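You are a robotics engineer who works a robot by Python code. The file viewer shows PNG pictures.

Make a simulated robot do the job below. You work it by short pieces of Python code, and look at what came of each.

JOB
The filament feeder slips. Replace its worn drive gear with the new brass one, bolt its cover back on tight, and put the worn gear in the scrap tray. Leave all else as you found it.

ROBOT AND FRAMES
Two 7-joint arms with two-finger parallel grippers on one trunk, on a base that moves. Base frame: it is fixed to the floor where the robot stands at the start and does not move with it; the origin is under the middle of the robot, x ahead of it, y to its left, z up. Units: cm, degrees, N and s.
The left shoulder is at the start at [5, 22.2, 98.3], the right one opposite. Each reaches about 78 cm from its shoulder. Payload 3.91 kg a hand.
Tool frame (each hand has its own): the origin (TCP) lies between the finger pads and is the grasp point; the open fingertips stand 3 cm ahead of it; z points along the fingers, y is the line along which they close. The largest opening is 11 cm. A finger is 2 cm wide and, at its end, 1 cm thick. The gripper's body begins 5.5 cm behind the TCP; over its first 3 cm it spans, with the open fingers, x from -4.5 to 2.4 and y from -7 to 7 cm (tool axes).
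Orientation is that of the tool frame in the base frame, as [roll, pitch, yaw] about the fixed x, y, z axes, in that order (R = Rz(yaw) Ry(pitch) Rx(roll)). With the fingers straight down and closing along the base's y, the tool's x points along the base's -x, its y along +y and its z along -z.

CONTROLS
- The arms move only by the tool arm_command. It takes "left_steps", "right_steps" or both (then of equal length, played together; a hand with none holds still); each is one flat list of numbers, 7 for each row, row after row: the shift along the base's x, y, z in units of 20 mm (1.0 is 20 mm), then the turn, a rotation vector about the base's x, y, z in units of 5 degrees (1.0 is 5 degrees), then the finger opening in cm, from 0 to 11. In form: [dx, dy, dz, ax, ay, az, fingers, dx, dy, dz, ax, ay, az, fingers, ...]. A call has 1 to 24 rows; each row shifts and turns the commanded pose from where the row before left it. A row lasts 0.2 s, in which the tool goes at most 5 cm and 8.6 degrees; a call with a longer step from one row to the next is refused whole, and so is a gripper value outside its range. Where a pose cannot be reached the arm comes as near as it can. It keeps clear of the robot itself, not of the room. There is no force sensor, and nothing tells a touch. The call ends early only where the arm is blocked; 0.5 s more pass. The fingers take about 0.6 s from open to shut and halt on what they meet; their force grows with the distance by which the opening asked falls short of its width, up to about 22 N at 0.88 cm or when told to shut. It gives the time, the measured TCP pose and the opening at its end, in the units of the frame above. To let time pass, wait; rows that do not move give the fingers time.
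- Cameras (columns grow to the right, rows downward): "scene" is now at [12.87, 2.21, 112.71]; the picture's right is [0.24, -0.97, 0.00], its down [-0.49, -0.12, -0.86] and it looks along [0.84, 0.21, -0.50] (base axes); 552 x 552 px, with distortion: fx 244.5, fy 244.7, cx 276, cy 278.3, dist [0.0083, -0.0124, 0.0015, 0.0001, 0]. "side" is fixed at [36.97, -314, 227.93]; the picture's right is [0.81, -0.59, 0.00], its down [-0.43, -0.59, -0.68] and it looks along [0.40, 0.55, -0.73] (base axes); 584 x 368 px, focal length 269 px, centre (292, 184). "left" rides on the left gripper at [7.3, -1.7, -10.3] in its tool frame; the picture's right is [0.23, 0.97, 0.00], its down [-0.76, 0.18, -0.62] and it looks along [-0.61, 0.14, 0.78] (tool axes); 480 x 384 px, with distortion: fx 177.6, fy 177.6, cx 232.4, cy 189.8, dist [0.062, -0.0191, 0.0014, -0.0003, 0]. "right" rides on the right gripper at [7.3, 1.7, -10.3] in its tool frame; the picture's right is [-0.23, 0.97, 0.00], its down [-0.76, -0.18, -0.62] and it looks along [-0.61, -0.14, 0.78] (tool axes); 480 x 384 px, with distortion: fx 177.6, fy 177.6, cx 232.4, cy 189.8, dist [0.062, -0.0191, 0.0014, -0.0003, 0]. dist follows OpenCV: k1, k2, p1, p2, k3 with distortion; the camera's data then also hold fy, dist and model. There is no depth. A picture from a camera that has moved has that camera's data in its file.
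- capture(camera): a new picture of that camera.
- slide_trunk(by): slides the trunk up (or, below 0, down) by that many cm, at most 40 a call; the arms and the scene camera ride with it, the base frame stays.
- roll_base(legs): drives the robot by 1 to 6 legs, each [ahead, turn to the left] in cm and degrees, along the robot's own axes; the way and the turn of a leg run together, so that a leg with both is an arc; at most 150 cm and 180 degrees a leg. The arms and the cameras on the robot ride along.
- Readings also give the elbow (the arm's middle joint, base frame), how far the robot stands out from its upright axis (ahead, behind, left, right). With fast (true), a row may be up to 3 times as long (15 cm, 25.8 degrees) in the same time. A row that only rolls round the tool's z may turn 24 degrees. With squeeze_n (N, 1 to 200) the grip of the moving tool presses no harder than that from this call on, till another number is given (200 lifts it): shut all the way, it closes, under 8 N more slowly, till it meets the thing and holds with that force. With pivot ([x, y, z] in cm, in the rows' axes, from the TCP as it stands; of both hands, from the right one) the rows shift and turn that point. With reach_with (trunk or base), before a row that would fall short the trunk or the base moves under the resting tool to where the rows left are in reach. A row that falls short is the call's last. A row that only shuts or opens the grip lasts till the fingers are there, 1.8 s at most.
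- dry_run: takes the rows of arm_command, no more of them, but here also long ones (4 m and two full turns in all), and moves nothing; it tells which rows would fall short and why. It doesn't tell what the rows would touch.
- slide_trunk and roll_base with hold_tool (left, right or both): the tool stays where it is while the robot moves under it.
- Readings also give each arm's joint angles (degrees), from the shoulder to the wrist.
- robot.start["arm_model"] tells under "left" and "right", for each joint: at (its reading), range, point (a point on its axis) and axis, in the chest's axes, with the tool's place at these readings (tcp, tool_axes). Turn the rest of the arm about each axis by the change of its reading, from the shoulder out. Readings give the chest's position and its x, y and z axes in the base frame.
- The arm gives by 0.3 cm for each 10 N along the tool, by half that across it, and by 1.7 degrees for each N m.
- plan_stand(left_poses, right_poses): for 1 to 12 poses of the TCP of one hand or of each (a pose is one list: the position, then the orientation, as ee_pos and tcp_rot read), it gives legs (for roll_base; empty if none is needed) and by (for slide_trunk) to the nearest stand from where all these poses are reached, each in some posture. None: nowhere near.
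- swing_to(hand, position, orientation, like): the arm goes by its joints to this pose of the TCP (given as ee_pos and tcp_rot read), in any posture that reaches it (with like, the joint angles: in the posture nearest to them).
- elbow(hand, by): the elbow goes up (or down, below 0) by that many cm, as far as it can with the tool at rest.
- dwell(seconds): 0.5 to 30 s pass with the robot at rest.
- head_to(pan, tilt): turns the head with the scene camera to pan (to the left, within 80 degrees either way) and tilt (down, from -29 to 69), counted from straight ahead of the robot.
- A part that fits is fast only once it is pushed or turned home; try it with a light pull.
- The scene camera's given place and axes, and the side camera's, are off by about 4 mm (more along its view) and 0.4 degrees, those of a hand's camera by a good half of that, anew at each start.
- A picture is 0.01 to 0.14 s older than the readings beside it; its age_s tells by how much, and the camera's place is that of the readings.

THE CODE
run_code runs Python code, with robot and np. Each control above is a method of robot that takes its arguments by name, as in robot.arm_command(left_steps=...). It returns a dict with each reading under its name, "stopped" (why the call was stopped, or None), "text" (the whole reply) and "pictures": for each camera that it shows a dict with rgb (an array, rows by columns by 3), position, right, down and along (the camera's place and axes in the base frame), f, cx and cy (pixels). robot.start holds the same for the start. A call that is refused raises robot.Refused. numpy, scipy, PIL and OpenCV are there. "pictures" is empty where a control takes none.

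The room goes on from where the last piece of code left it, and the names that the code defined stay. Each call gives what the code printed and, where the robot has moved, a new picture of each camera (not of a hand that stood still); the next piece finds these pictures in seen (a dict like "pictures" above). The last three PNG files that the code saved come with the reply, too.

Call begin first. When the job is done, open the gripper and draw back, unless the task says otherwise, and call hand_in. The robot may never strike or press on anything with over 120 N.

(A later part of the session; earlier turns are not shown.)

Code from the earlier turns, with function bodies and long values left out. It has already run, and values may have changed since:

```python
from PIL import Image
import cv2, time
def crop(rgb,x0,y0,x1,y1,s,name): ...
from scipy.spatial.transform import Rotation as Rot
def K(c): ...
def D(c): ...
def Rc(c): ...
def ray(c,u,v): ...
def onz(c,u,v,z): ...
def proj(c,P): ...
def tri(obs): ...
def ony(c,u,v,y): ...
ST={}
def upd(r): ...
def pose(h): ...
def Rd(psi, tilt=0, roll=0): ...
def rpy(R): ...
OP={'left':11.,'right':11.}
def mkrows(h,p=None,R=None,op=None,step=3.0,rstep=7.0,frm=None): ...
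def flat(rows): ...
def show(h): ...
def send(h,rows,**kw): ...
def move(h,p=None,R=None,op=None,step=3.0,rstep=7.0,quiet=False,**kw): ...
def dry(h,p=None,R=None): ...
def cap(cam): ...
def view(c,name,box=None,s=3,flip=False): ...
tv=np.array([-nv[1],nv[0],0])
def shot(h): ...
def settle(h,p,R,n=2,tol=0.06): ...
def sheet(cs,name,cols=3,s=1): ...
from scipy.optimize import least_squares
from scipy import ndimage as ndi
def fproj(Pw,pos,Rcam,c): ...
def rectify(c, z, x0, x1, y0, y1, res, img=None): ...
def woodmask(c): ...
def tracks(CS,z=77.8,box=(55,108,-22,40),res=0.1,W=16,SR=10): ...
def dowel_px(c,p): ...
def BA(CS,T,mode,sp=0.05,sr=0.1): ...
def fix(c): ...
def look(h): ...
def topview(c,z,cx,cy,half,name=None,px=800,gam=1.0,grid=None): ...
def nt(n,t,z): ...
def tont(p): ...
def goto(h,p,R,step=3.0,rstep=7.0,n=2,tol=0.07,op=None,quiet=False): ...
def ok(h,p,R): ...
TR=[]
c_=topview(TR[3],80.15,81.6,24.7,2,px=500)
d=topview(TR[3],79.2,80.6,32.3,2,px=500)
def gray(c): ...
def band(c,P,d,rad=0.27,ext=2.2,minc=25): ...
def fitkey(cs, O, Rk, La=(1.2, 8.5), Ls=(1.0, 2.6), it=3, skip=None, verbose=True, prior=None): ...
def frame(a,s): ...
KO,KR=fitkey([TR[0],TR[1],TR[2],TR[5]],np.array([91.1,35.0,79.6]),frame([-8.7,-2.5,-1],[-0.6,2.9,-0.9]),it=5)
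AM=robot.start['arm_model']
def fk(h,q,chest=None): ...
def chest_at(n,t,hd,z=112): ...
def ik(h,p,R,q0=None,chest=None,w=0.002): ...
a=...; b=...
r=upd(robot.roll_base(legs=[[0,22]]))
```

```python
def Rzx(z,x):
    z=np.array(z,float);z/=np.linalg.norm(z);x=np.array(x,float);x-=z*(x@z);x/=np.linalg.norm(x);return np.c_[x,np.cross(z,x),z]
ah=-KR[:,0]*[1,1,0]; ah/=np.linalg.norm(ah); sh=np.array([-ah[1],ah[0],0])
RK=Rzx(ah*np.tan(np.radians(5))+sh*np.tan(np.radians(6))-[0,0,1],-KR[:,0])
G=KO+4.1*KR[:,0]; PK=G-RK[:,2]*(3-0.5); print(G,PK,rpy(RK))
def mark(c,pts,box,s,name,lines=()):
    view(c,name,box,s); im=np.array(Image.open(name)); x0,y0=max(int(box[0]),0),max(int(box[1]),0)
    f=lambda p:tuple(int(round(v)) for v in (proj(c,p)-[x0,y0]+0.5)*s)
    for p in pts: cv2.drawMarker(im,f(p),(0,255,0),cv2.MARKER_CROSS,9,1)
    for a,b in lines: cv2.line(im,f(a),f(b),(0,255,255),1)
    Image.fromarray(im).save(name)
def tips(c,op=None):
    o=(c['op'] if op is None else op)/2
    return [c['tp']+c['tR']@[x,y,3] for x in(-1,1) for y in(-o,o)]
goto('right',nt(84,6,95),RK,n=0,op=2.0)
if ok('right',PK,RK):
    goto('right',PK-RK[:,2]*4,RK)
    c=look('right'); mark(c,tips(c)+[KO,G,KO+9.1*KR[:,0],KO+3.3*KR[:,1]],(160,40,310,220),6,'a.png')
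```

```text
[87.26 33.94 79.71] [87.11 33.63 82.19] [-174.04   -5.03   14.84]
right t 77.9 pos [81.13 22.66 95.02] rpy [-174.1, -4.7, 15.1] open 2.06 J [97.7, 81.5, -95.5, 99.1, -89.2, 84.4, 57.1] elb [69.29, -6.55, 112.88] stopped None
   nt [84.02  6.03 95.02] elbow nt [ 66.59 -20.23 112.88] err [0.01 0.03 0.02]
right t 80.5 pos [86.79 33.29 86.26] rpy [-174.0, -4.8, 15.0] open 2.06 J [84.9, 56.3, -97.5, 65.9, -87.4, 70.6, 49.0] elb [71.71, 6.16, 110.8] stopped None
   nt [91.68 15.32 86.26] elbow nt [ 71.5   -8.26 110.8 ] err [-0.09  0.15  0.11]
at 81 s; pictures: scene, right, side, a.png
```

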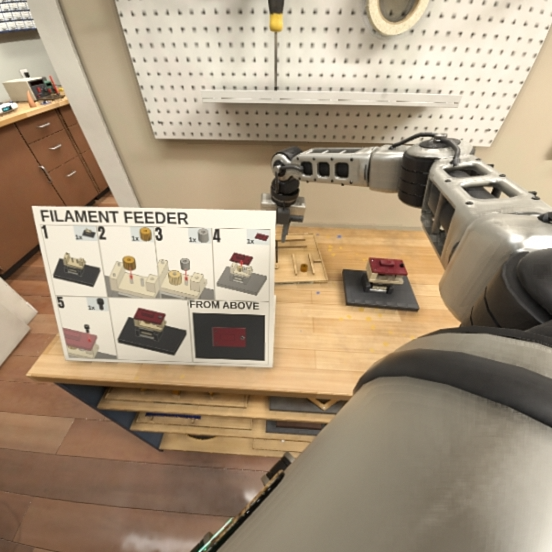

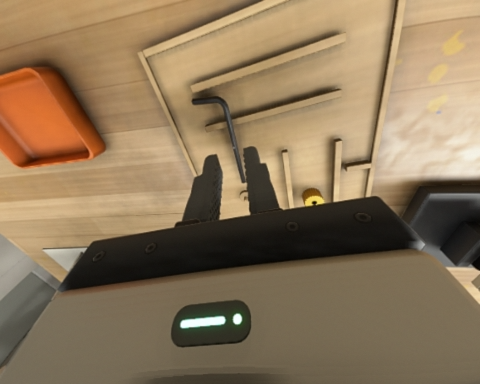

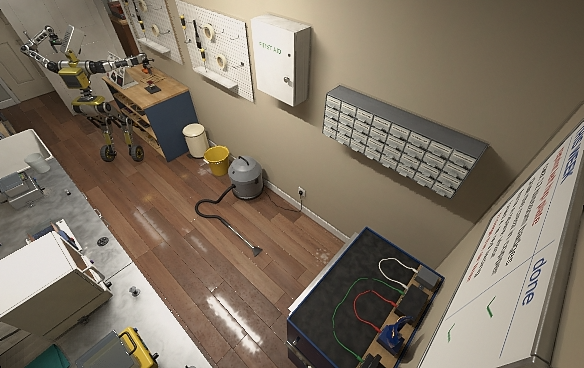

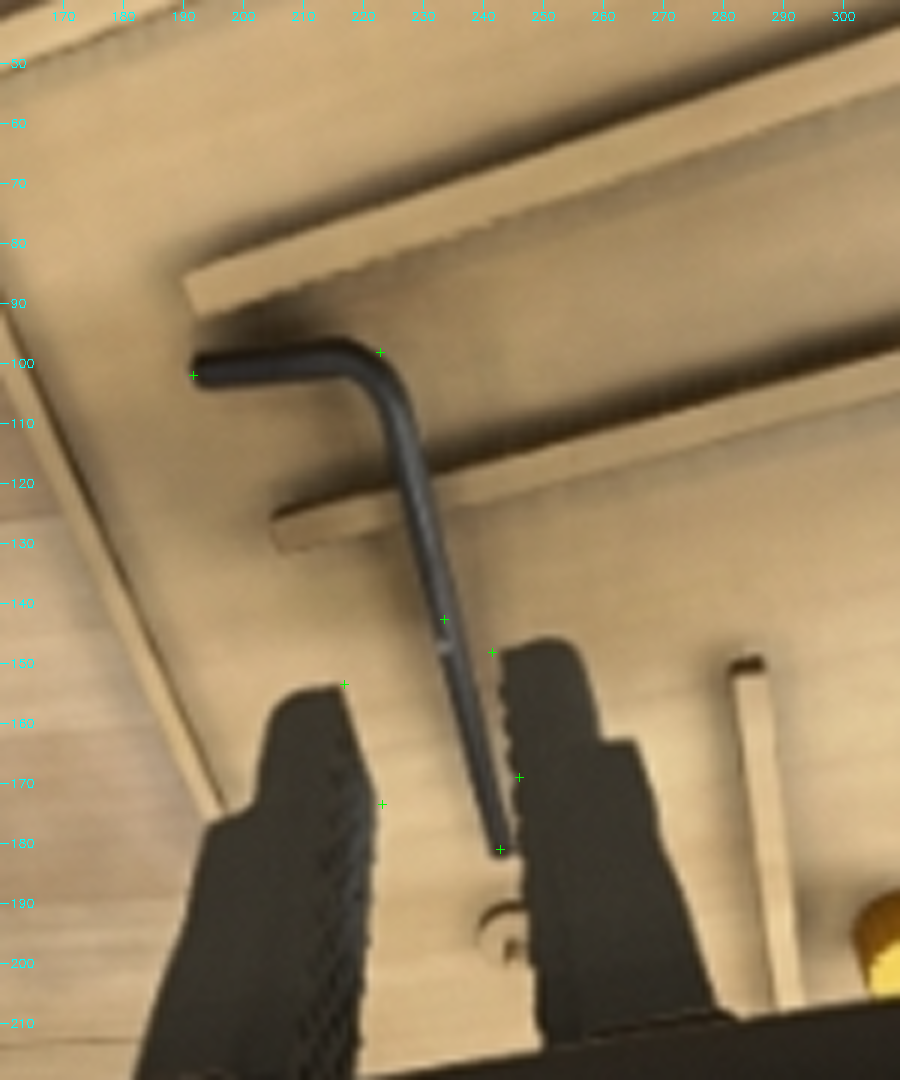

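```python
def rel(h,dp=(0,0,0),rv=(0,0,0),n=1,op=None,hold=0,**kw):
    o=OP[h] if op is None else op
    rows=[list(np.array(dp,float)/n/2)+list(np.array(rv,float)/n/5)+[o]]*n+[[0]*6+[o]]*hold
    return send(h,rows,**kw)
p0=pose('right')[0]; acc=np.zeros(3)
for d in [(0,0,0),(0,0,0),(0,0,.1),(0,0,.1),(0,0,.1),(0,0,-.1),(0,0,-.1),(0,0,-.1),(.1,0,0),(.1,0,0),(-.1,0,0),(-.1,0,0),(0,.1,0),(0,.1,0),(0,-.1,0),(0,-.1,0),(0,0,0)]:
    rel('right',d); acc+=d; a=pose('right')[0]-p0; upd(robot.dwell(seconds=0.6)); print(acc,a,pose('right')[0]-p0,ST['right_tcp_rot'],ST['chest position'],ST['clock'])
```

```text
[0. 0. 0.] [ 0.02 -0.01  0.01] [ 0.02 -0.01  0.  ] [-174.0, -4.9, 15.0] [21.11, 13.93, 112.78] 81.4
[0. 0. 0.] [ 0.02 -0.01  0.  ] [ 0.02 -0.01  0.  ] [-174.0, -4.9, 15.0] [21.11, 13.93, 112.78] 82.3
[0.  0.  0.1] [ 0.07 -0.04  0.15] [ 0.08 -0.04  0.16] [-174.0, -4.9, 15.0] [21.11, 13.93, 112.78] 83.4
[0.  0.  0.2] [-0.1  -0.03  0.13] [-0.09 -0.04  0.14] [-174.0, -4.9, 15.0] [21.11, 13.93, 112.78] 84.5
[0.  0.  0.3] [-0.21  0.07  0.34] [-0.21  0.06  0.35] [-174.0, -4.9, 15.0] [21.11, 13.93, 112.78] 85.6
[0.  0.  0.2] [-0.12  0.11  0.18] [-0.12  0.09  0.17] [-174.1, -4.9, 15.0] [21.11, 13.93, 112.78] 86.8
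[0.  0.  0.1] [-0.11  0.09  0.17] [-0.11  0.09  0.18] [-174.0, -4.9, 15.0] [21.11, 13.93, 112.78] 87.7
[0. 0. 0.] [-0.03  0.03  0.01] [-0.03  0.01 -0.01] [-174.1, -4.9, 15.0] [21.11, 13.93, 112.78] 88.9
[0.1 0.  0. ] [-0.03  0.   -0.01] [-0.03  0.    0.  ] [-174.1, -4.9, 15.0] [21.11, 13.93, 112.78] 89.7
[0.2 0.  0. ] [ 0.01  0.13 -0.01] [ 0.    0.12 -0.03] [-174.1, -4.9, 15.0] [21.11, 13.93, 112.78] 90.8
[0.1 0.  0. ] [-0.06 -0.03  0.01] [-0.04 -0.04  0.02] [-174.0, -4.9, 15.0] [21.11, 13.93, 112.78] 91.9
[0. 0. 0.] [ 0.05 -0.1   0.05] [ 0.06 -0.1   0.07] [-174.0, -4.9, 15.0] [21.11, 13.93, 112.78] 93.0
[0.  0.1 0. ] [0.12 0.14 0.12] [0.1  0.15 0.1 ] [-174.1, -4.9, 15.0] [21.11, 13.93, 112.78] 94.2
[0.  0.2 0. ] [-0.08  0.2  -0.06] [-0.08  0.2  -0.07] [-174.1, -4.9, 15.0] [21.11, 13.93, 112.78] 95.3
[0.  0.1 0. ] [0.13 0.18 0.04] [0.14 0.18 0.05] [-174.0, -4.9, 15.0] [21.11, 13.93, 112.78] 96.4
[0. 0. 0.] [-0.1   0.09  0.01] [-0.11  0.08  0.01] [-174.0, -4.9, 15.0] [21.11, 13.93, 112.78] 97.5
[0. 0. 0.] [-0.1   0.08  0.01] [-0.1   0.08  0.01] [-174.1, -4.9, 15.0] [21.11, 13.93, 112.78] 98.4
at 98 s; pictures: scene, side
```

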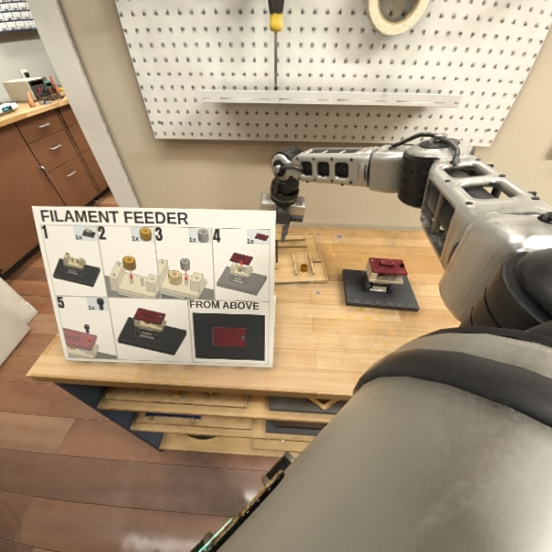

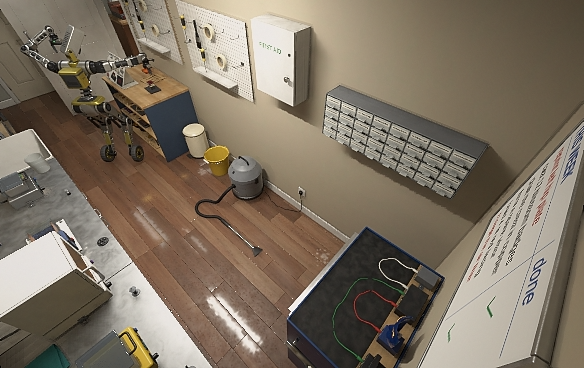

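```python
c0=look('right'); g0=cv2.cvtColor(c0['rgb'],cv2.COLOR_RGB2GRAY)
mk=np.zeros_like(g0); mk[10:140,20:460]=1; mk[140:175,20:180]=1; mk[140:185,285:380]=1
f0=cv2.goodFeaturesToTrack(g0,60,0.03,10,mask=mk); P3=np.array([onz(c0,*p,79.2) for p in f0[:,0]])
acc=np.zeros(3)
for d in [(0,0,.1),(0,0,.1),(0,0,-.1),(0,0,-.1),(.1,0,0),(.1,0,0),(-.1,0,0),(-.1,0,0),(0,.1,0),(0,.03,0),(0,-.03,0),(0,-.1,0),(0,0,2),(0,0,-2)]:
    rel('right',d); acc+=d; c=look('right'); g=cv2.cvtColor(c['rgb'],cv2.COLOR_RGB2GRAY)
    f1,st,_=cv2.calcOpticalFlowPyrLK(g0,g,f0,None,winSize=(13,13),maxLevel=3); m=st[:,0]>0
    s=least_squares(lambda x:(fproj(P3[m],c0['position']+x,Rc(c0),c0)-f1[m,0]).ravel(),np.zeros(3),loss='soft_l1',f_scale=.2)
    print(acc,'img',np.round(s.x,3),'read',c['tp']-c0['tp'],np.median(abs(s.fun)).round(2))
```

```text
[0.  0.  0.1] img [-0.03  0.09  0.12] read [0.06 0.01 0.03] 0.15
[0.  0.  0.2] img [-0.12  0.07  0.26] read [0.03 0.   0.32] 0.24
[0.  0.  0.1] img [-0.11  0.07  0.1 ] read [0.05 0.04 0.13] 0.14
[0. 0. 0.] img [-0.09  0.04  0.14] read [0.05 0.04 0.12] 0.53
[0.1 0.  0. ] img [ 0.02 -0.02 -0.03] read [ 0.1   0.   -0.01] 0.08
[0.2 0.  0. ] img [ 0.15 -0.02  0.03] read [ 0.2   0.05 -0.07] 0.33
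[0.1 0.  0. ] img [ 0.12  0.01 -0.02] read [ 0.18  0.06 -0.07] 0.15
[0. 0. 0.] img [ 0.01 -0.01  0.12] read [ 0.09 -0.08  0.01] 0.34
[0.  0.1 0. ] img [-0.01  0.01 -0.04] read [ 0.23  0.03 -0.07] 0.04
[0.   0.13 0.  ] img [-0.03  0.09  0.01] read [0.05 0.13 0.09] 0.23
[0.  0.1 0. ] img [-0.03  0.09  0.  ] read [0.05 0.13 0.09] 0.23
[0. 0. 0.] img [-0.1  -0.03  0.  ] read [ 0.04 -0.04 -0.03] 0.32
[0. 0. 2.] img [-0.01  0.01  2.14] read [0.08 0.03 2.  ] 0.58
[0. 0. 0.] img [-0.13  0.03  0.01] read [-0.03  0.01  0.03] 0.11
at 105 s; pictures: scene, side
```

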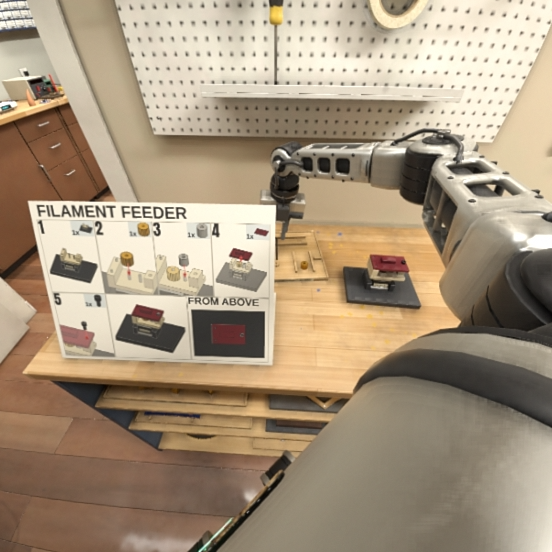

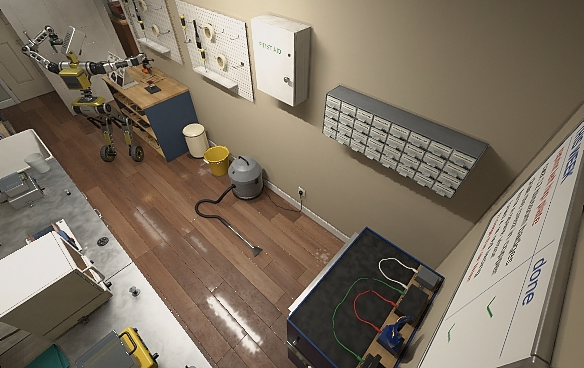

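```python
def est6(c):
    g=cv2.cvtColor(c['rgb'],cv2.COLOR_RGB2GRAY)
    f1,st,_=cv2.calcOpticalFlowPyrLK(g0,g,f0,None,winSize=(13,13),maxLevel=3); m=st[:,0]>0
    s=least_squares(lambda x:(fproj(P3[m],c0['position']+x[:3],Rc(c0)@Rot.from_rotvec(x[3:],degrees=True).as_matrix().T,c0)-f1[m,0]).ravel(),np.zeros(6),loss='soft_l1',f_scale=.2)
    tip=s.x[:3]+np.cross(np.radians(s.x[3:]),c0['tp']+3*c0['tR'][:,2]-c0['position'])
    return np.round(tip,3).tolist(),np.round(s.x[3:],2).tolist(),np.median(abs(s.fun)).round(2)
for i in range(5):
    c=look('right'); print('rest',est6(c),ST['clock']); upd(robot.dwell(seconds=0.7))
acc=np.zeros(3)
for d in [(0,0,.1),(0,0,-.1),(.1,0,0),(.1,0,0),(-.1,0,0),(-.1,0,0),(0,.1,0),(0,-.1,0)]:
    rel('right',d); acc+=d; c=look('right'); upd(robot.dwell(seconds=1)); c2=look('right'); print(acc,est6(c),est6(c2),c2['tp']-c0['tp'])
```

```text
rest ([-0.206, 0.028, 0.047], [0.0, -1.1, 0.06], np.float64(0.25)) 105.2
rest ([-0.312, -0.006, 0.057], [0.06, -2.62, 0.05], np.float64(0.34)) 105.9
rest ([-0.116, 0.017, 0.017], [-0.06, -0.01, 0.02], np.float64(0.09)) 106.6
rest ([-0.121, 0.018, 0.012], [-0.04, -0.02, 0.02], np.float64(0.09)) 107.3
rest ([-0.294, -0.001, 0.059], [0.04, -2.42, 0.05], np.float64(0.32)) 108.0
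[0.  0.  0.1] ([-0.132, 0.031, 0.126], [-0.07, -0.16, 0.05], np.float64(0.19)) ([-0.118, 0.016, 0.123], [-0.04, -0.06, 0.03], np.float64(0.14)) [-0.03 -0.08  0.07]
[0. 0. 0.] ([-0.182, 0.12, 0.042], [-0.07, -0.55, 0.06], np.float64(0.18)) ([-0.245, 0.093, 0.056], [0.04, -1.44, 0.05], np.float64(0.23)) [0.04 0.09 0.05]
[0.1 0.  0. ] ([-0.215, 0.027, 0.077], [0.09, -2.81, -0.01], np.float64(0.3)) ([-0.032, 0.038, 0.021], [-0.04, -0.15, 0.04], np.float64(0.11)) [ 0.06 -0.08  0.03]
[0.2 0.  0. ] ([-0.082, 0.03, 0.043], [0.0, -0.91, 0.05], np.float64(0.2)) ([-0.086, 0.033, 0.048], [0.0, -0.96, 0.06], np.float64(0.19)) [ 0.06 -0.08  0.03]
[0.1 0.  0. ] ([-0.022, 0.042, 0.008], [-0.02, 0.03, 0.02], np.float64(0.05)) ([-0.108, 0.031, 0.052], [0.01, -1.26, 0.05], np.float64(0.19)) [ 0.06 -0.08  0.03]
[0. 0. 0.] ([-0.157, 0.029, 0.147], [0.07, -1.87, 0.05], np.float64(0.22)) ([-0.029, 0.037, 0.131], [-0.02, -0.18, 0.04], np.float64(0.13)) [ 0.14 -0.09  0.11]
[0.  0.1 0. ] ([-0.052, 0.132, 0.117], [0.01, -0.07, 0.03], np.float64(0.06)) ([-0.096, 0.134, 0.151], [0.01, -0.72, 0.08], np.float64(0.18)) [0.11 0.07 0.12]
[0. 0. 0.] ([-0.048, 0.148, 0.133], [-0.05, -0.06, 0.07], np.float64(0.12)) ([-0.128, 0.126, 0.163], [0.03, -1.22, 0.07], np.float64(0.21)) [0.11 0.06 0.13]
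at 120 s; pictures: scene, side
```

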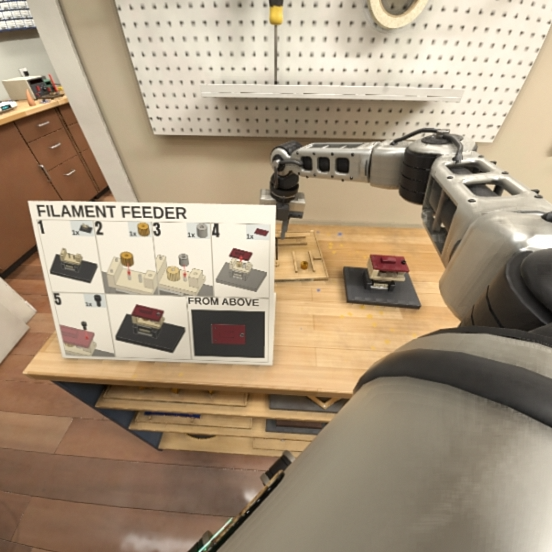

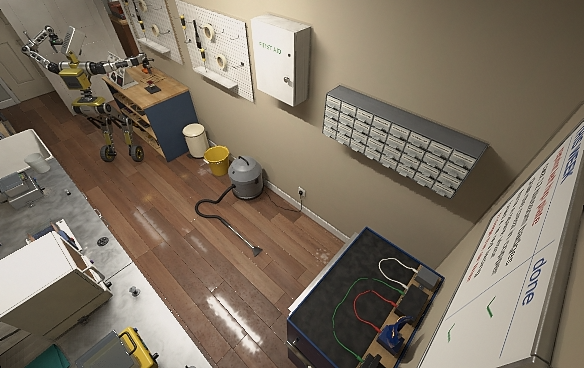

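```python
goto('right',PK-RK[:,2]*1.0,RK,step=1,op=1.6,n=1,tol=.12)
c1=look('right')
goto('right',PK,RK,step=0.4,n=1,tol=.12)
c=look('right'); mark(c,tips(c)+[KO,G,KO+9.1*KR[:,0],KO+3.3*KR[:,1]],(160,60,310,220),6,'a.png')
```

```text
right t 121.6 pos [87.08 33.47 83.08] rpy [-174.1, -4.9, 15.0] open 1.56 J [82.5, 54.6, -98.1, 63.0, -87.0, 67.8, 47.8] elb [71.55, 7.45, 109.3] stopped None
   nt [92.   15.44 83.08] elbow nt [ 71.6   -6.96 109.3 ] err [ 0.02 -0.04 -0.1 ]
right t 122.9 pos [87.17 33.71 82.19] rpy [-173.9, -4.8, 15.0] open 1.56 J [81.4, 53.7, -98.0, 61.6, -86.8, 66.8, 47.3] elb [71.81, 7.35, 108.86] stopped None
   nt [92.14 15.65 82.19] elbow nt [ 71.83  -7.11 108.86] err [0.06 0.08 0.  ]
at 123 s; pictures: scene, right, side, a.png
```

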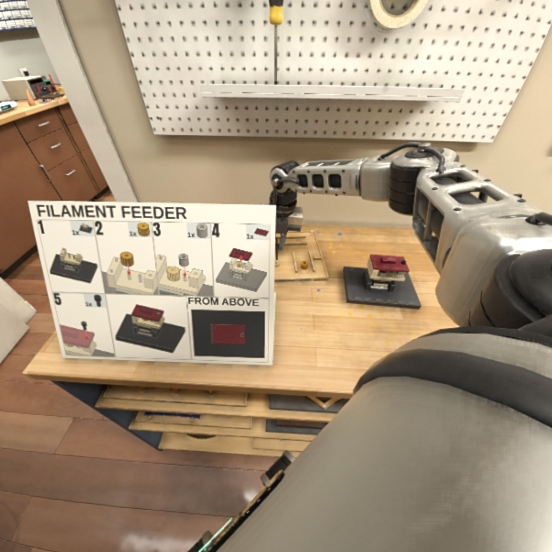

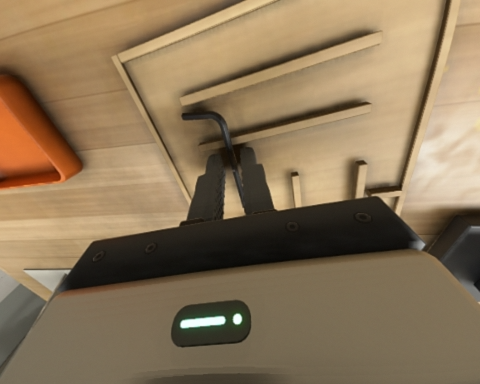

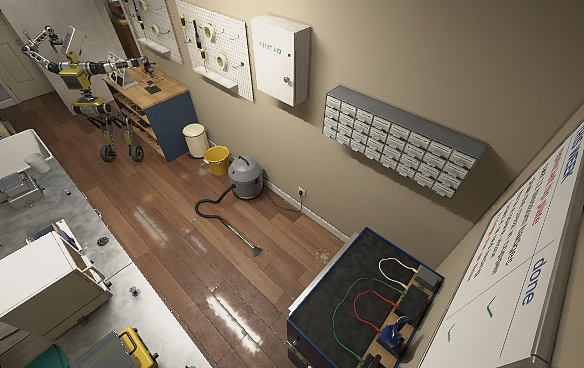

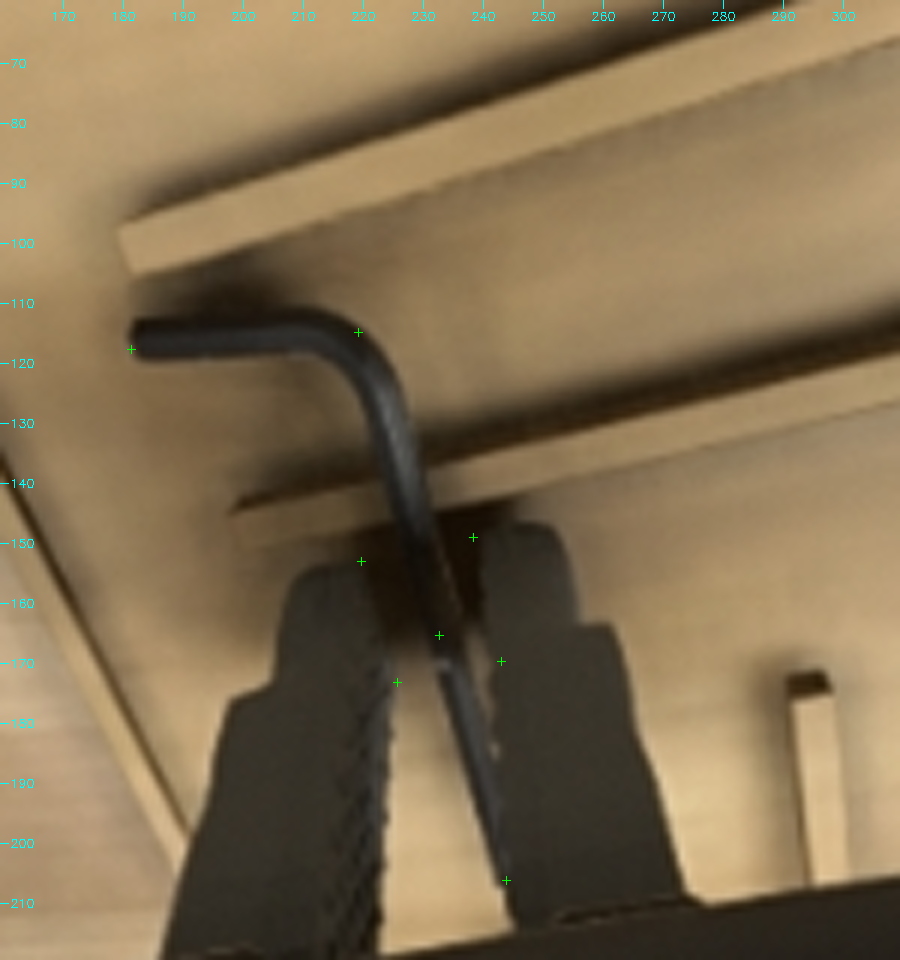

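```python
KEY0=(KO.copy(),KR.copy()); CKEY0=c
rel('right',(0,0,-0.08))
rel('right',op=0.8,hold=1); rel('right',op=0,hold=3); show('right'); ca=look('right'); PICK=pose('right')
rel('right',(0,0,3),n=6); show('right'); cb=look('right')
ims=[cv2.resize(k['rgb'][80:220,160:300],None,fx=5,fy=5,interpolation=cv2.INTER_CUBIC) for k in(ca,cb)]
Image.fromarray(np.hstack(ims)).save('a.png')
```

```text
right t 125.2 pos [87.15 33.71 82.17] rpy [-173.9, -4.8, 15.0] open 0.42 J [81.4, 53.7, -98.0, 61.6, -86.8, 66.8, 47.3] elb [71.81, 7.35, 108.86] stopped None
right t 126.9 pos [87.16 33.53 85.04] rpy [-173.9, -4.8, 15.0] open 0.42 J [84.5, 55.3, -97.3, 64.1, -87.2, 70.3, 48.2] elb [71.8, 6.76, 109.82] stopped None
at 127 s; pictures: scene, right, side, a.png
```

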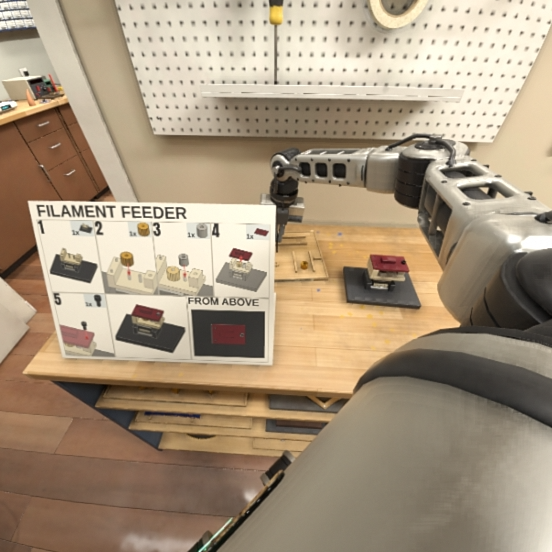

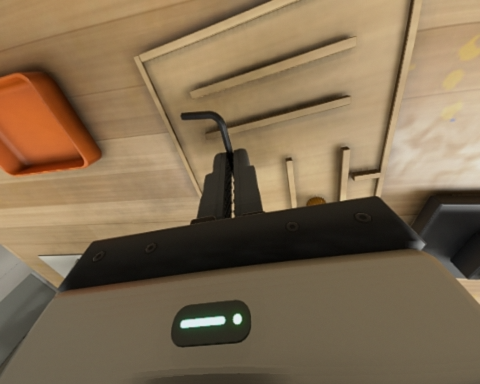

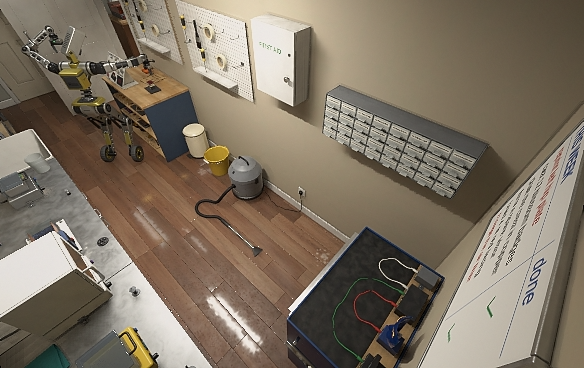

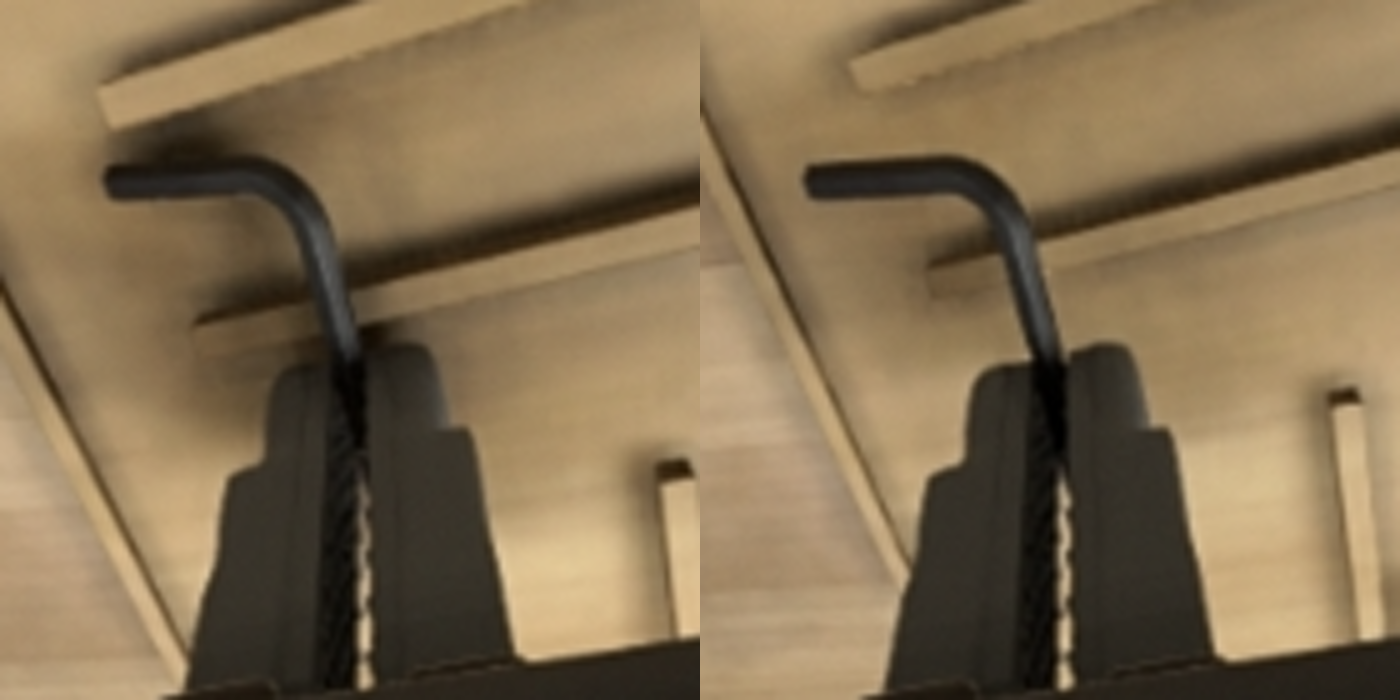

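```python
KinR=(PICK[1].T@(KO-PICK[0]),PICK[1].T@KR); print(KinR)
rel('right',(0,0,7),n=4)
goto('right',nt(80,0,100),RK,n=0)
goto('right',nt(66,-15,110),RK,n=0)
Lc=cap('left'); sd=cap('side')
print([tont(onz(Lc,*p,5)) for p in [(419,10),(425,172),(470,205),(385,228),(300,200)]])
print([tont(onz(sd,*p,88)) for p in [(0,108),(60,170),(130,258),(225,368)]])
view(sd,'a.png',(0,0,260,260),4)
```

```text
(array([4.05, 0.08, 2.28]), array([[-1.  ,  0.02,  0.04],
       [-0.  , -0.91,  0.42],
       [ 0.05,  0.42,  0.91]]))
right t 130.2 pos [78.16 16.11 99.9 ] rpy [-174.0, -5.0, 15.0] open 0.42 J [97.8, 94.6, -84.7, 110.6, -86.8, 94.6, 55.8] elb [66.32, -12.43, 112.08] stopped None
   nt [79.8  0.2 99.9] elbow nt [ 62.51 -25.4  112.08] err [-0.23  0.16 -0.1 ]
right t 132.2 pos [ 67.77  -1.77 109.93] rpy [-173.9, -5.2, 14.6] open 0.42 J [84.9, 132.7, -50.6, 123.8, -63.7, 108.9, 38.9] elb [50.01, -23.38, 115.07] stopped None
   nt [ 66.06 -15.25 109.93] elbow nt [ 44.34 -32.88 115.07] err [ 0.1  -0.23 -0.07]
[array([-57.06,  87.55,   5.  ]), array([-58.47, 198.85,   5.  ]), array([-91.23, 262.8 ,   5.  ]), array([-24.8 , 257.98,   5.  ]), array([ 32.96, 174.41,   5.  ])]
[array([-44.99,  49.24,  88.  ]), array([-35.75, -89.19,  88.  ]), array([ -33.84, -197.94,   88.  ]), array([ -30.26, -279.3 ,   88.  ])]
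at 132 s; pictures: scene, right, side, a.png
```

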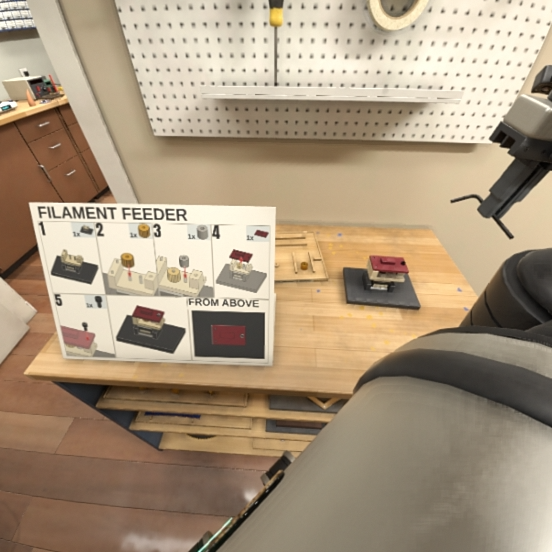

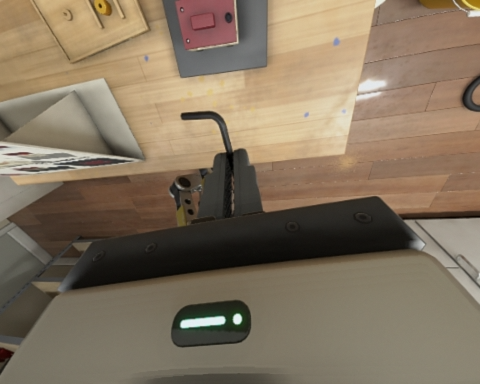

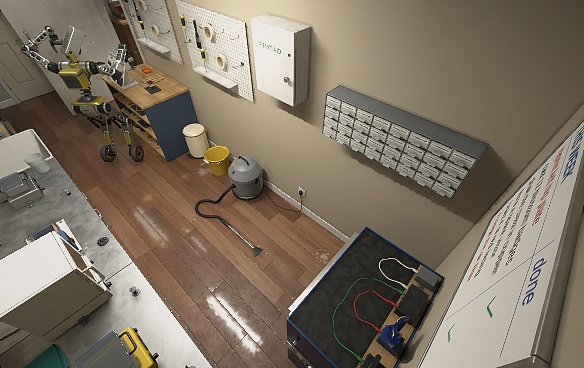

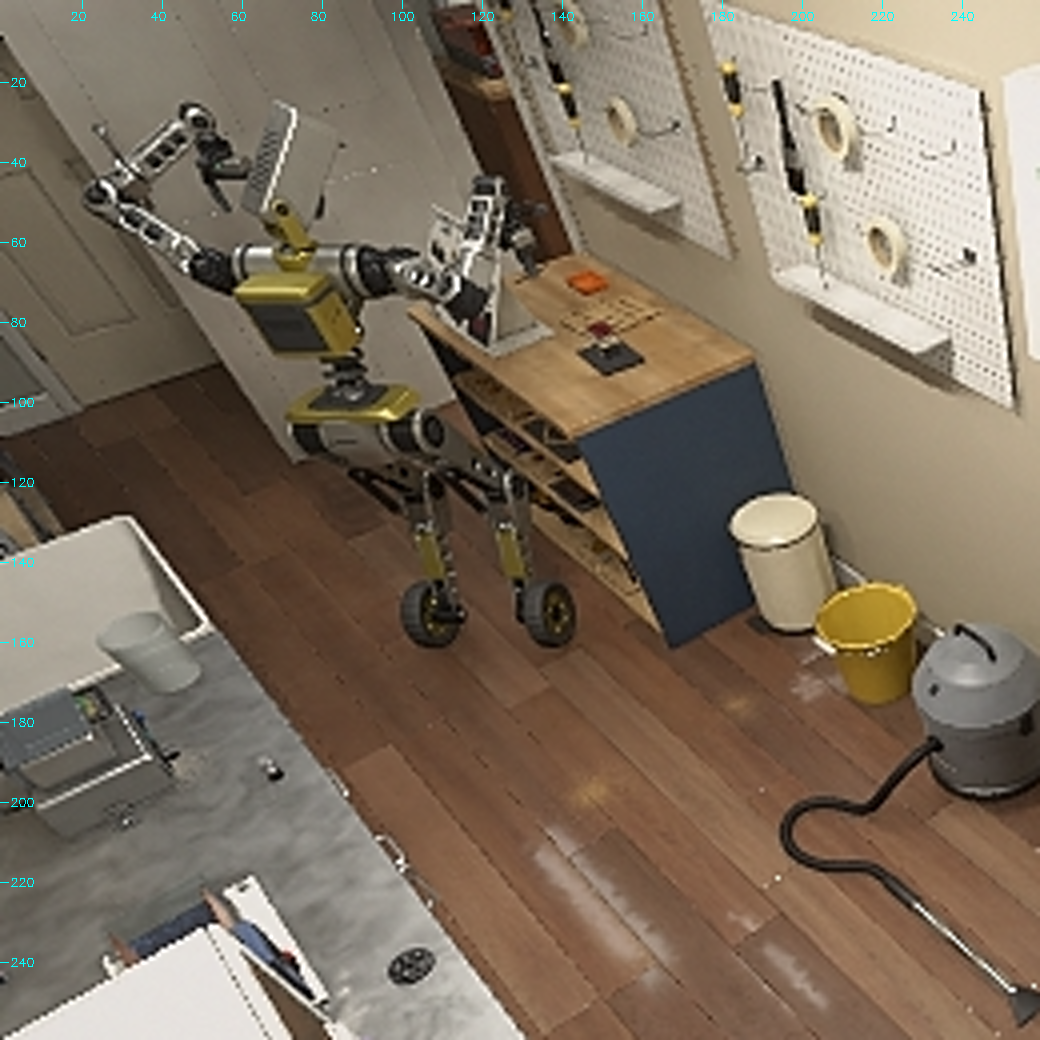

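```python
r=upd(robot.roll_base(legs=[[-25,0],[0,-60],[18.5,0],[0,16.7],[3.5,0]])); print(r['text'])
upd(robot.head_to(pan=0,tilt=45))
x_,y_,hd=ST['robot x, y, heading']; print(tont([x_,y_,0]),hd)
```

```text
clock: 140.3
left_ee_pos: [53.81, 28.43, 117.84]
left_tcp_rot: [-180.0, 0.0, -168.0]
left_opening: 11.0
left_joint angles: [135.9, 60.6, -98.2, 103.0, 120.7, -115.3, 47.9]
left_elbow: [31.98, 42.11, 123.61]
right_ee_pos: [49.22, -50.86, 110.07]
right_tcp_rot: [-174.0, -5.3, -28.4]
right_opening: 0.42
right_joint angles: [84.8, 132.5, -50.7, 123.7, -63.8, 108.8, 38.9]
right_elbow: [21.36, -55.04, 115.26]
trunk travel left (down, up): [-36.4, 11.9]
robot x, y, heading: [25.5, -7.57, 11.9]
stands out: [39.9, 29.3, 53.7, 56.2]
chest position: [25.51, -7.56, 112.21]
chest axes: [[0.9784, 0.2068, 0.0], [-0.2068, 0.9784, 0.0], [0.0, 0.0, 1.0]]
head pan, tilt: [-40.0, 44.9]
stopped in leg 5: the robot was blocked (the scanner: something stands in the base's way); the commanded pose is now the measured one
[ 23.48 -12.5    0.  ] 11.9
at 142 s; pictures: scene, right, left, side
```

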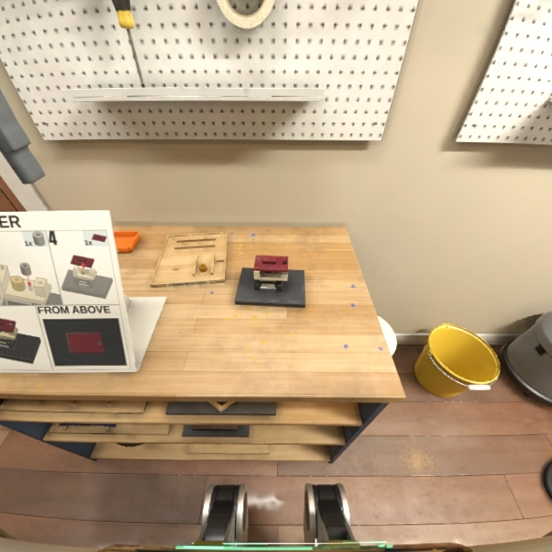

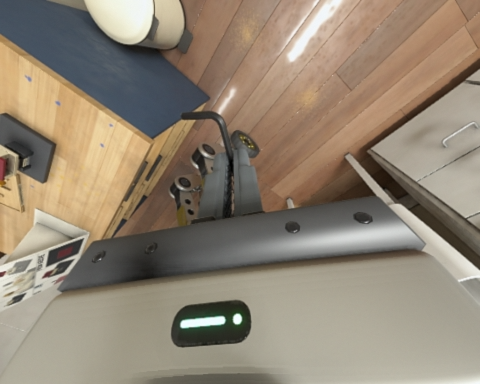

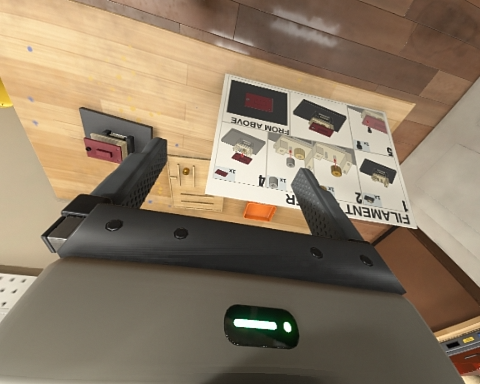

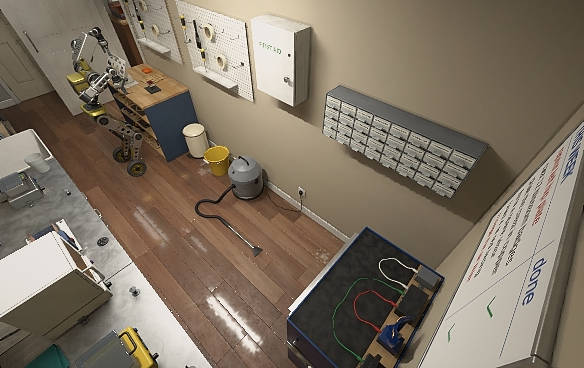

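```python
BOLT=np.array([79.43,1.83,87.5]); beta=np.radians(40)
# key in left tool frame (wanted): z_L=-cos b a + sin b s ; x_L = -sin b a - cos b s
zL=np.array([-np.cos(beta),np.sin(beta),0]); xL=np.array([-np.sin(beta),-np.cos(beta),0]); RLk=np.c_[xL,np.cross(zL,xL),zL]
pLk=np.array([7.3,0,0])-zL*1.3     # key axis crosses the finger's middle line 1.7 cm behind the tips
print('tip corners in key frame',[pLk+RLk@[x,0,3] for x in(-1,1)], 'pad crossing r', [7.3+x/np.sin(beta) for x in(-1,1)])
def keypose(az,zt,B=BOLT):
    a=np.array([np.cos(np.radians(az)),np.sin(np.radians(az)),0]); return np.array([B[0],B[1],zt+3.3]),frame(a,[0,0,-1])
def lefttool(O,Rk): return O+Rk@pLk,Rk@RLk
for q0 in ([100,30,-90,80,100,-50,170],[100,30,-90,80,100,-50,-170],[100,30,-90,80,-80,50,0]):
    for az in(120,133,163,193,220):
        p,R=lefttool(*keypose(az,87.2)); q,e=ik('left',p,R,q0); pts=fk('left',q)[2]
        print(az,np.round(q),round(e,2),'elbow',tont(pts[3]),'wrist',tont(pts[5]))
    print()
```

```text
tip corners in key frame [array([6.64, 1.86, 0.  ]), array([5.35, 0.33, 0.  ])] pad crossing r [np.float64(5.744276173139587), np.float64(8.855723826860412)]
120 [ 77.  42. -89.  92. 107. -39. 145.] 0.0 elbow [ 51.13  28.31 107.15] wrist [ 70.94   7.63 103.55]
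133 [ 115.   29. -141.  104.  114.    0.  172.] 0.01 elbow [ 53.03  23.45 121.83] wrist [ 66.26   5.44 103.54]
163 [ 116.   20. -147.  116.  164.   34.  147.] 4.49 elbow [ 54.52  18.91 123.16] wrist [ 59.52   1.56 100.63]
193 [ 109.   13. -147.  117.  164.   55.  162.] 11.41 elbow [ 56.43  15.49 120.39] wrist [56.38 -1.11 96.78]
220 [ 47. -14. -63.  83. 164. 115.  79.] 0.0 elbow [49.85  0.85 93.58] wrist [ 58.12 -24.95 103.54]

120 [ 115.   25. -147.   92.   27.   21. -106.] 0.01 elbow [ 53.87  21.39 122.32] wrist [ 70.94   7.63 103.54]
133 [  93.   42. -110.  104.   81.  -22. -172.] 0.0 elbow [ 51.49  28.55 112.57] wrist [ 66.25   5.44 103.54]
163 [  71.   35.  -87.  118.   29.  -64. -115.] 0.0 elbow [ 52.49  25.17 103.95] wrist [ 58.11  -3.14 103.54]
193 [ 81.  11. -99. 109.  30. -93. -78.] 0.0 elbow [ 57.49  13.87 107.5 ] wrist [ 55.35 -14.65 103.55]
220 [  93.  -11. -110.   83.   54.  -99.  -55.] 0.0 elbow [ 57.18   2.27 113.1 ] wrist [ 58.12 -24.95 103.54]

120 [ 77.  42. -88.  92. -74.  39. -35.] 0.0 elbow [ 51.08  28.31 106.91] wrist [ 70.94   7.63 103.54]
133 [  82.   44.  -97.  104. -102.   30.    5.] 0.0 elbow [ 50.75  29.17 108.99] wrist [ 66.26   5.44 103.55]
163 [  69.   34.  -84.  118. -152.   65.   63.] 0.0 elbow [ 52.2   25.11 103.01] wrist [ 58.12  -3.14 103.55]
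193 [  79.   12.  -96.  109. -153.   94.   99.] 0.0 elbow [ 57.22  14.04 106.19] wrist [ 55.36 -14.65 103.55]
220 [  91.  -11. -108.   83. -129.  100.  124.] 0.0 elbow [ 57.28   2.61 112.07] wrist [ 58.12 -24.96 103.55]
at 142 s; pictures: none, as the robot has not moved
```

```python
def righttool(O,Rk):
    R=Rk@KinR[1].T; return O-R@KinR[0],R
qL0=np.array([81,25,-99,109,30,-75,-78.]); qR0=np.array([90,30,-90,95,-80,85,20.])
out=[]
for az in (130,160,190,220,250):
  for ro in (-40,-20,0,20,40,60):
    for pi in (0,20,40):
        O,Rk=keypose(az,0); Rk=Rk@Rot.from_euler('x',ro,degrees=True).as_matrix()@Rot.from_euler('z',-pi,degrees=True).as_matrix()
        O=nt(63,-13,94)-Rk[:,0]*5
        pl,Rl=lefttool(O,Rk); pr,Rr_=righttool(O,Rk)
        if Rr_[2,2]>-0.2 or Rl[2,2]>-0.2: continue
        ql,el=ik('left',pl,Rl,qL0); qr,er=ik('right',pr,Rr_,qR0)
        if el>0.1 or er>0.1: continue
        mg=min(min((q-np.array(AM[h]['range'])[:,0]).min(),(np.array(AM[h]['range'])[:,1]-q).min()) for h,q in(('left',ql),('right',qr)))
        out.append((mg,az,ro,pi,ql,qr,fk('left',ql)[2],fk('right',qr)[2]))
out.sort(key=lambda o:-o[0])
for o in out[:10]: print(round(o[0]),o[1:4],np.round(o[4]),np.round(o[5]),tont(o[6][3]),tont(o[6][5]),tont(o[7][3]),tont(o[7][5]))
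```

```text
11 (130, -40, 40) [ 102.    6. -103.  122.   62. -100. -130.] [ 92.   8. -97.  63. -54. 104.  87.] [ 57.5   11.32 118.2 ] [ 48.34 -14.93 110.44] [ 58.42 -36.42 113.18] [ 76.4  -13.95 110.83]
10 (160, -40, 0) [  99.    6. -115.  134.   31. -105.  -99.] [ 101.   -0. -103.   72.  -67.  105.  103.] [ 57.89  11.08 115.97] [ 43.39 -10.82 103.99] [ 57.94 -32.35 117.43] [ 69.45  -6.18 113.38]
8 (130, -40, 20) [ 107.   17. -113.  136.   41.  -83. -124.] [  97.    8. -102.   69.  -55.  100.  107.] [ 56.32  16.81 119.71] [ 46.74  -7.81 108.06] [ 58.23 -36.46 115.67] [ 74.07 -12.54 112.46]
6 (160, -40, 20) [  98.    1. -104.  121.   56. -109. -105.] [  97.   -1. -100.   64.  -65.  109.   82.] [ 57.88   8.58 116.09] [ 46.33 -16.63 108.06] [ 58.21 -32.06 115.36] [ 72.36  -7.06 112.46]
3 (130, -40, 0) [ 104.   29. -125.  141.    8.  -67. -119.] [ 102.    5. -106.   72.  -57.   99.  126.] [ 54.47  23.14 117.46] [ 47.11  -1.31 103.99] [ 57.94 -35.13 117.89] [ 71.99 -10.32 113.38]
0 (160, -20, 0) [  95.   19. -109.  137.   30.  -91.  -95.] [ 104.  -21. -131.   46.  -46.  115.   87.] [ 56.99  17.77 114.17] [ 45.44  -7.48 106.25] [ 55.3  -22.44 117.7 ] [ 72.61  -1.01 109.07]
0 (220, -40, 20) [ 104.  -21. -112.   74.   99. -115.  -75.] [ 101.   -5. -101.   81.  -84.  108.   39.] [ 54.95  -2.33 118.09] [ 57.81 -29.25 108.06] [ 57.69 -29.99 117.22] [ 62.54  -1.93 112.46]
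0 (130, -20, 0) [ 103.   39. -118.  138.   24.  -48. -121.] [ 101.  -12. -126.   44.  -36.  115.  111.] [ 51.93  27.46 116.65] [ 50.55   0.56 106.25] [ 57.11 -26.71 116.34] [ 77.32  -7.42 109.07]
0 (190, -40, 20) [ 101.  -11. -105.   99.   77. -115.  -86.] [  98.   -5. -101.   69.  -75.  111.   59.] [ 56.75   2.18 117.11] [ 50.38 -24.48 108.06] [ 57.86 -29.93 116.  ] [ 68.13  -3.18 112.46]
0 (220, -20, 0) [ 101.  -15. -109.   98.   76. -115.  -52.] [ 102.  -12. -108.   84.  -92.  114.   64.] [ 56.22   0.42 117.15] [ 49.44 -25.44 106.26] [ 56.73 -26.21 117.71] [ 57.42   1.33 109.07]
at 142 s; pictures: none, as the robot has not moved
```

```python
out=[]
for az in range(20,160,20):
  for ro in range(-90,91,20):
    for pi in (-20,0,20,40):
        O,Rk=keypose(az,0); Rk=Rk@Rot.from_euler('x',ro,degrees=True).as_matrix()@Rot.from_euler('z',-pi,degrees=True).as_matrix()
        O=nt(66,-14,97)-Rk[:,0]*5
        pl,Rl=lefttool(O,Rk); pr,Rr_=righttool(O,Rk)
        if Rr_[2,2]>-0.3 or Rl[2,2]>-0.3: continue
        if (Rr_[:,2]-Rl[:,2])@tv<0.95 or Rl[:,2]@tv>-0.3 or Rr_[:,2]@tv<0.1: continue
        for a0,b0 in((-78,20),(0,-80),(-140,120)):
            ql,el=ik('left',pl,Rl,np.r_[qL0[:4],70,-75,a0]); qr,er=ik('right',pr,Rr_,np.r_[qR0[:6],b0])
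            if el>0.1 or er>0.1: continue
            mg=min(min((q-np.array(AM[h]['range'])[:,0]).min(),(np.array(AM[h]['range'])[:,1]-q).min()) for h,q in(('left',ql),('right',qr)))
            out.append((mg,az,ro,pi,ql,qr,fk('left',ql)[2],fk('right',qr)[2],O,Rk)); break
out.sort(key=lambda o:-o[0])
for o in out[:14]: print(round(o[0]),o[1:4],np.round(o[4]),np.round(o[5]),*[np.round(tont(v)) for v in(o[6][3],o[6][5],o[7][3],o[7][5])])
```

```text
30 (20, -30, 20) [ 92.  19. -92.  70. 133. -83.  48.] [  80.   43.  -76.  114.  -86.   62. -135.] [ 57.  18. 113.] [ 77.  -3. 113.] [ 51. -54. 109.] [ 63. -28. 113.]
26 (20, -50, 40) [ 78.  38. -76.  99. 113. -57.  55.] [  93.   38.  -87.  118.  -97.   68. -140.] [ 52.  27. 107.] [ 69.   3. 111.] [ 53. -51. 114.] [ 60. -23. 116.]
24 (20, -50, 20) [ 84.  27. -88.  76. 140. -73.  33.] [  93.   33.  -84.  111.  -90.   76. -126.] [ 55.  22. 110.] [ 76.   2. 109.] [ 55. -49. 114.] [ 62. -21. 117.]
23 (20, -30, 40) [ 97.  28. -93.  93. 117. -65.  65.] [  82.   49.  -82.  120.  -92.   49. -149.] [ 55.  22. 115.] [ 70.  -3. 116.] [ 50. -56. 110.] [ 61. -29. 112.]
21 (40, -30, 0) [ 104.   16. -126.   66.   -4.   77. -145.] [  75.   32.  -65.   95.  -74.   86. -145.] [ 57.  16. 118.] [ 79.   0. 108.] [ 54. -49. 106.] [ 70. -26. 114.]
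16 (40, -50, 0) [ 80.  28. -87.  73. 148. -74.  36.] [  88.   27.  -77.   98.  -81.   89. -136.] [ 55.  22. 108.] [ 77.   3. 105.] [ 56. -46. 112.] [ 67. -20. 118.]
14 (40, -10, 0) [ 106.    5. -133.   54.   -3.   90. -130.] [  60.   31.  -51.   90.  -66.   86. -154.] [ 57.  11. 119.] [ 81.  -3. 110.] [ 52. -49. 100.] [ 73. -30. 109.]
13 (80, -30, 0) [ 117.   34. -133.  106.    2.   26. -129.] [ 105.   16. -111.   70.  -37.   90.  159.] [ 52.  25. 123.] [ 66.   5. 108.] [ 57. -41. 119.] [ 77. -20. 114.]
12 (80, -50, 20) [ 123.   34. -135.  126.   11.  -16. -148.] [ 108.   25. -106.   90.  -55.   74.  153.] [ 50.  25. 125.] [ 57.   3. 109.] [ 55. -45. 120.] [ 70. -21. 117.]
9 (80, -10, 0) [ 119.   25. -137.   95.    3.   43. -111.] [  93.   12. -105.   51.  -29.  106.  155.] [ 53.  21. 124.] [ 70.   3. 110.] [ 58. -39. 113.] [ 82. -22. 109.]
7 (40, -30, 20) [ 120.   19. -134.   87.   -7.   52. -139.] [ 124.   30. -133.  102.  -22.   42.  165.] [ 54.  18. 125.] [ 72.  -0. 113.] [ 52. -48. 126.] [ 68. -28. 113.]
6 (60, -10, 0) [ 112.   17. -133.   76.   -1.   67. -119.] [  99.   25. -111.   71.  -21.   83.  166.] [ 56.  17. 122.] [ 76.   1. 110.] [ 56. -45. 116.] [ 78. -27. 109.]
6 (20, -30, 0) [  83.    4.  -82.   40.  134. -109.   39.] [  78.   38.  -71.  107.  -80.   72. -122.] [ 58.  10. 109.] [ 83.  -5. 108.] [ 53. -51. 108.] [ 66. -27. 114.]
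6 (60, -30, 20) [ 129.   21. -141.  102.   -1.   31. -129.] [ 107.   31. -112.   89.  -36.   66.  158.] [ 51.  19. 129.] [ 67.   1. 113.] [ 54. -48. 119.] [ 73. -26. 113.]
at 142 s; pictures: none, as the robot has not moved
```

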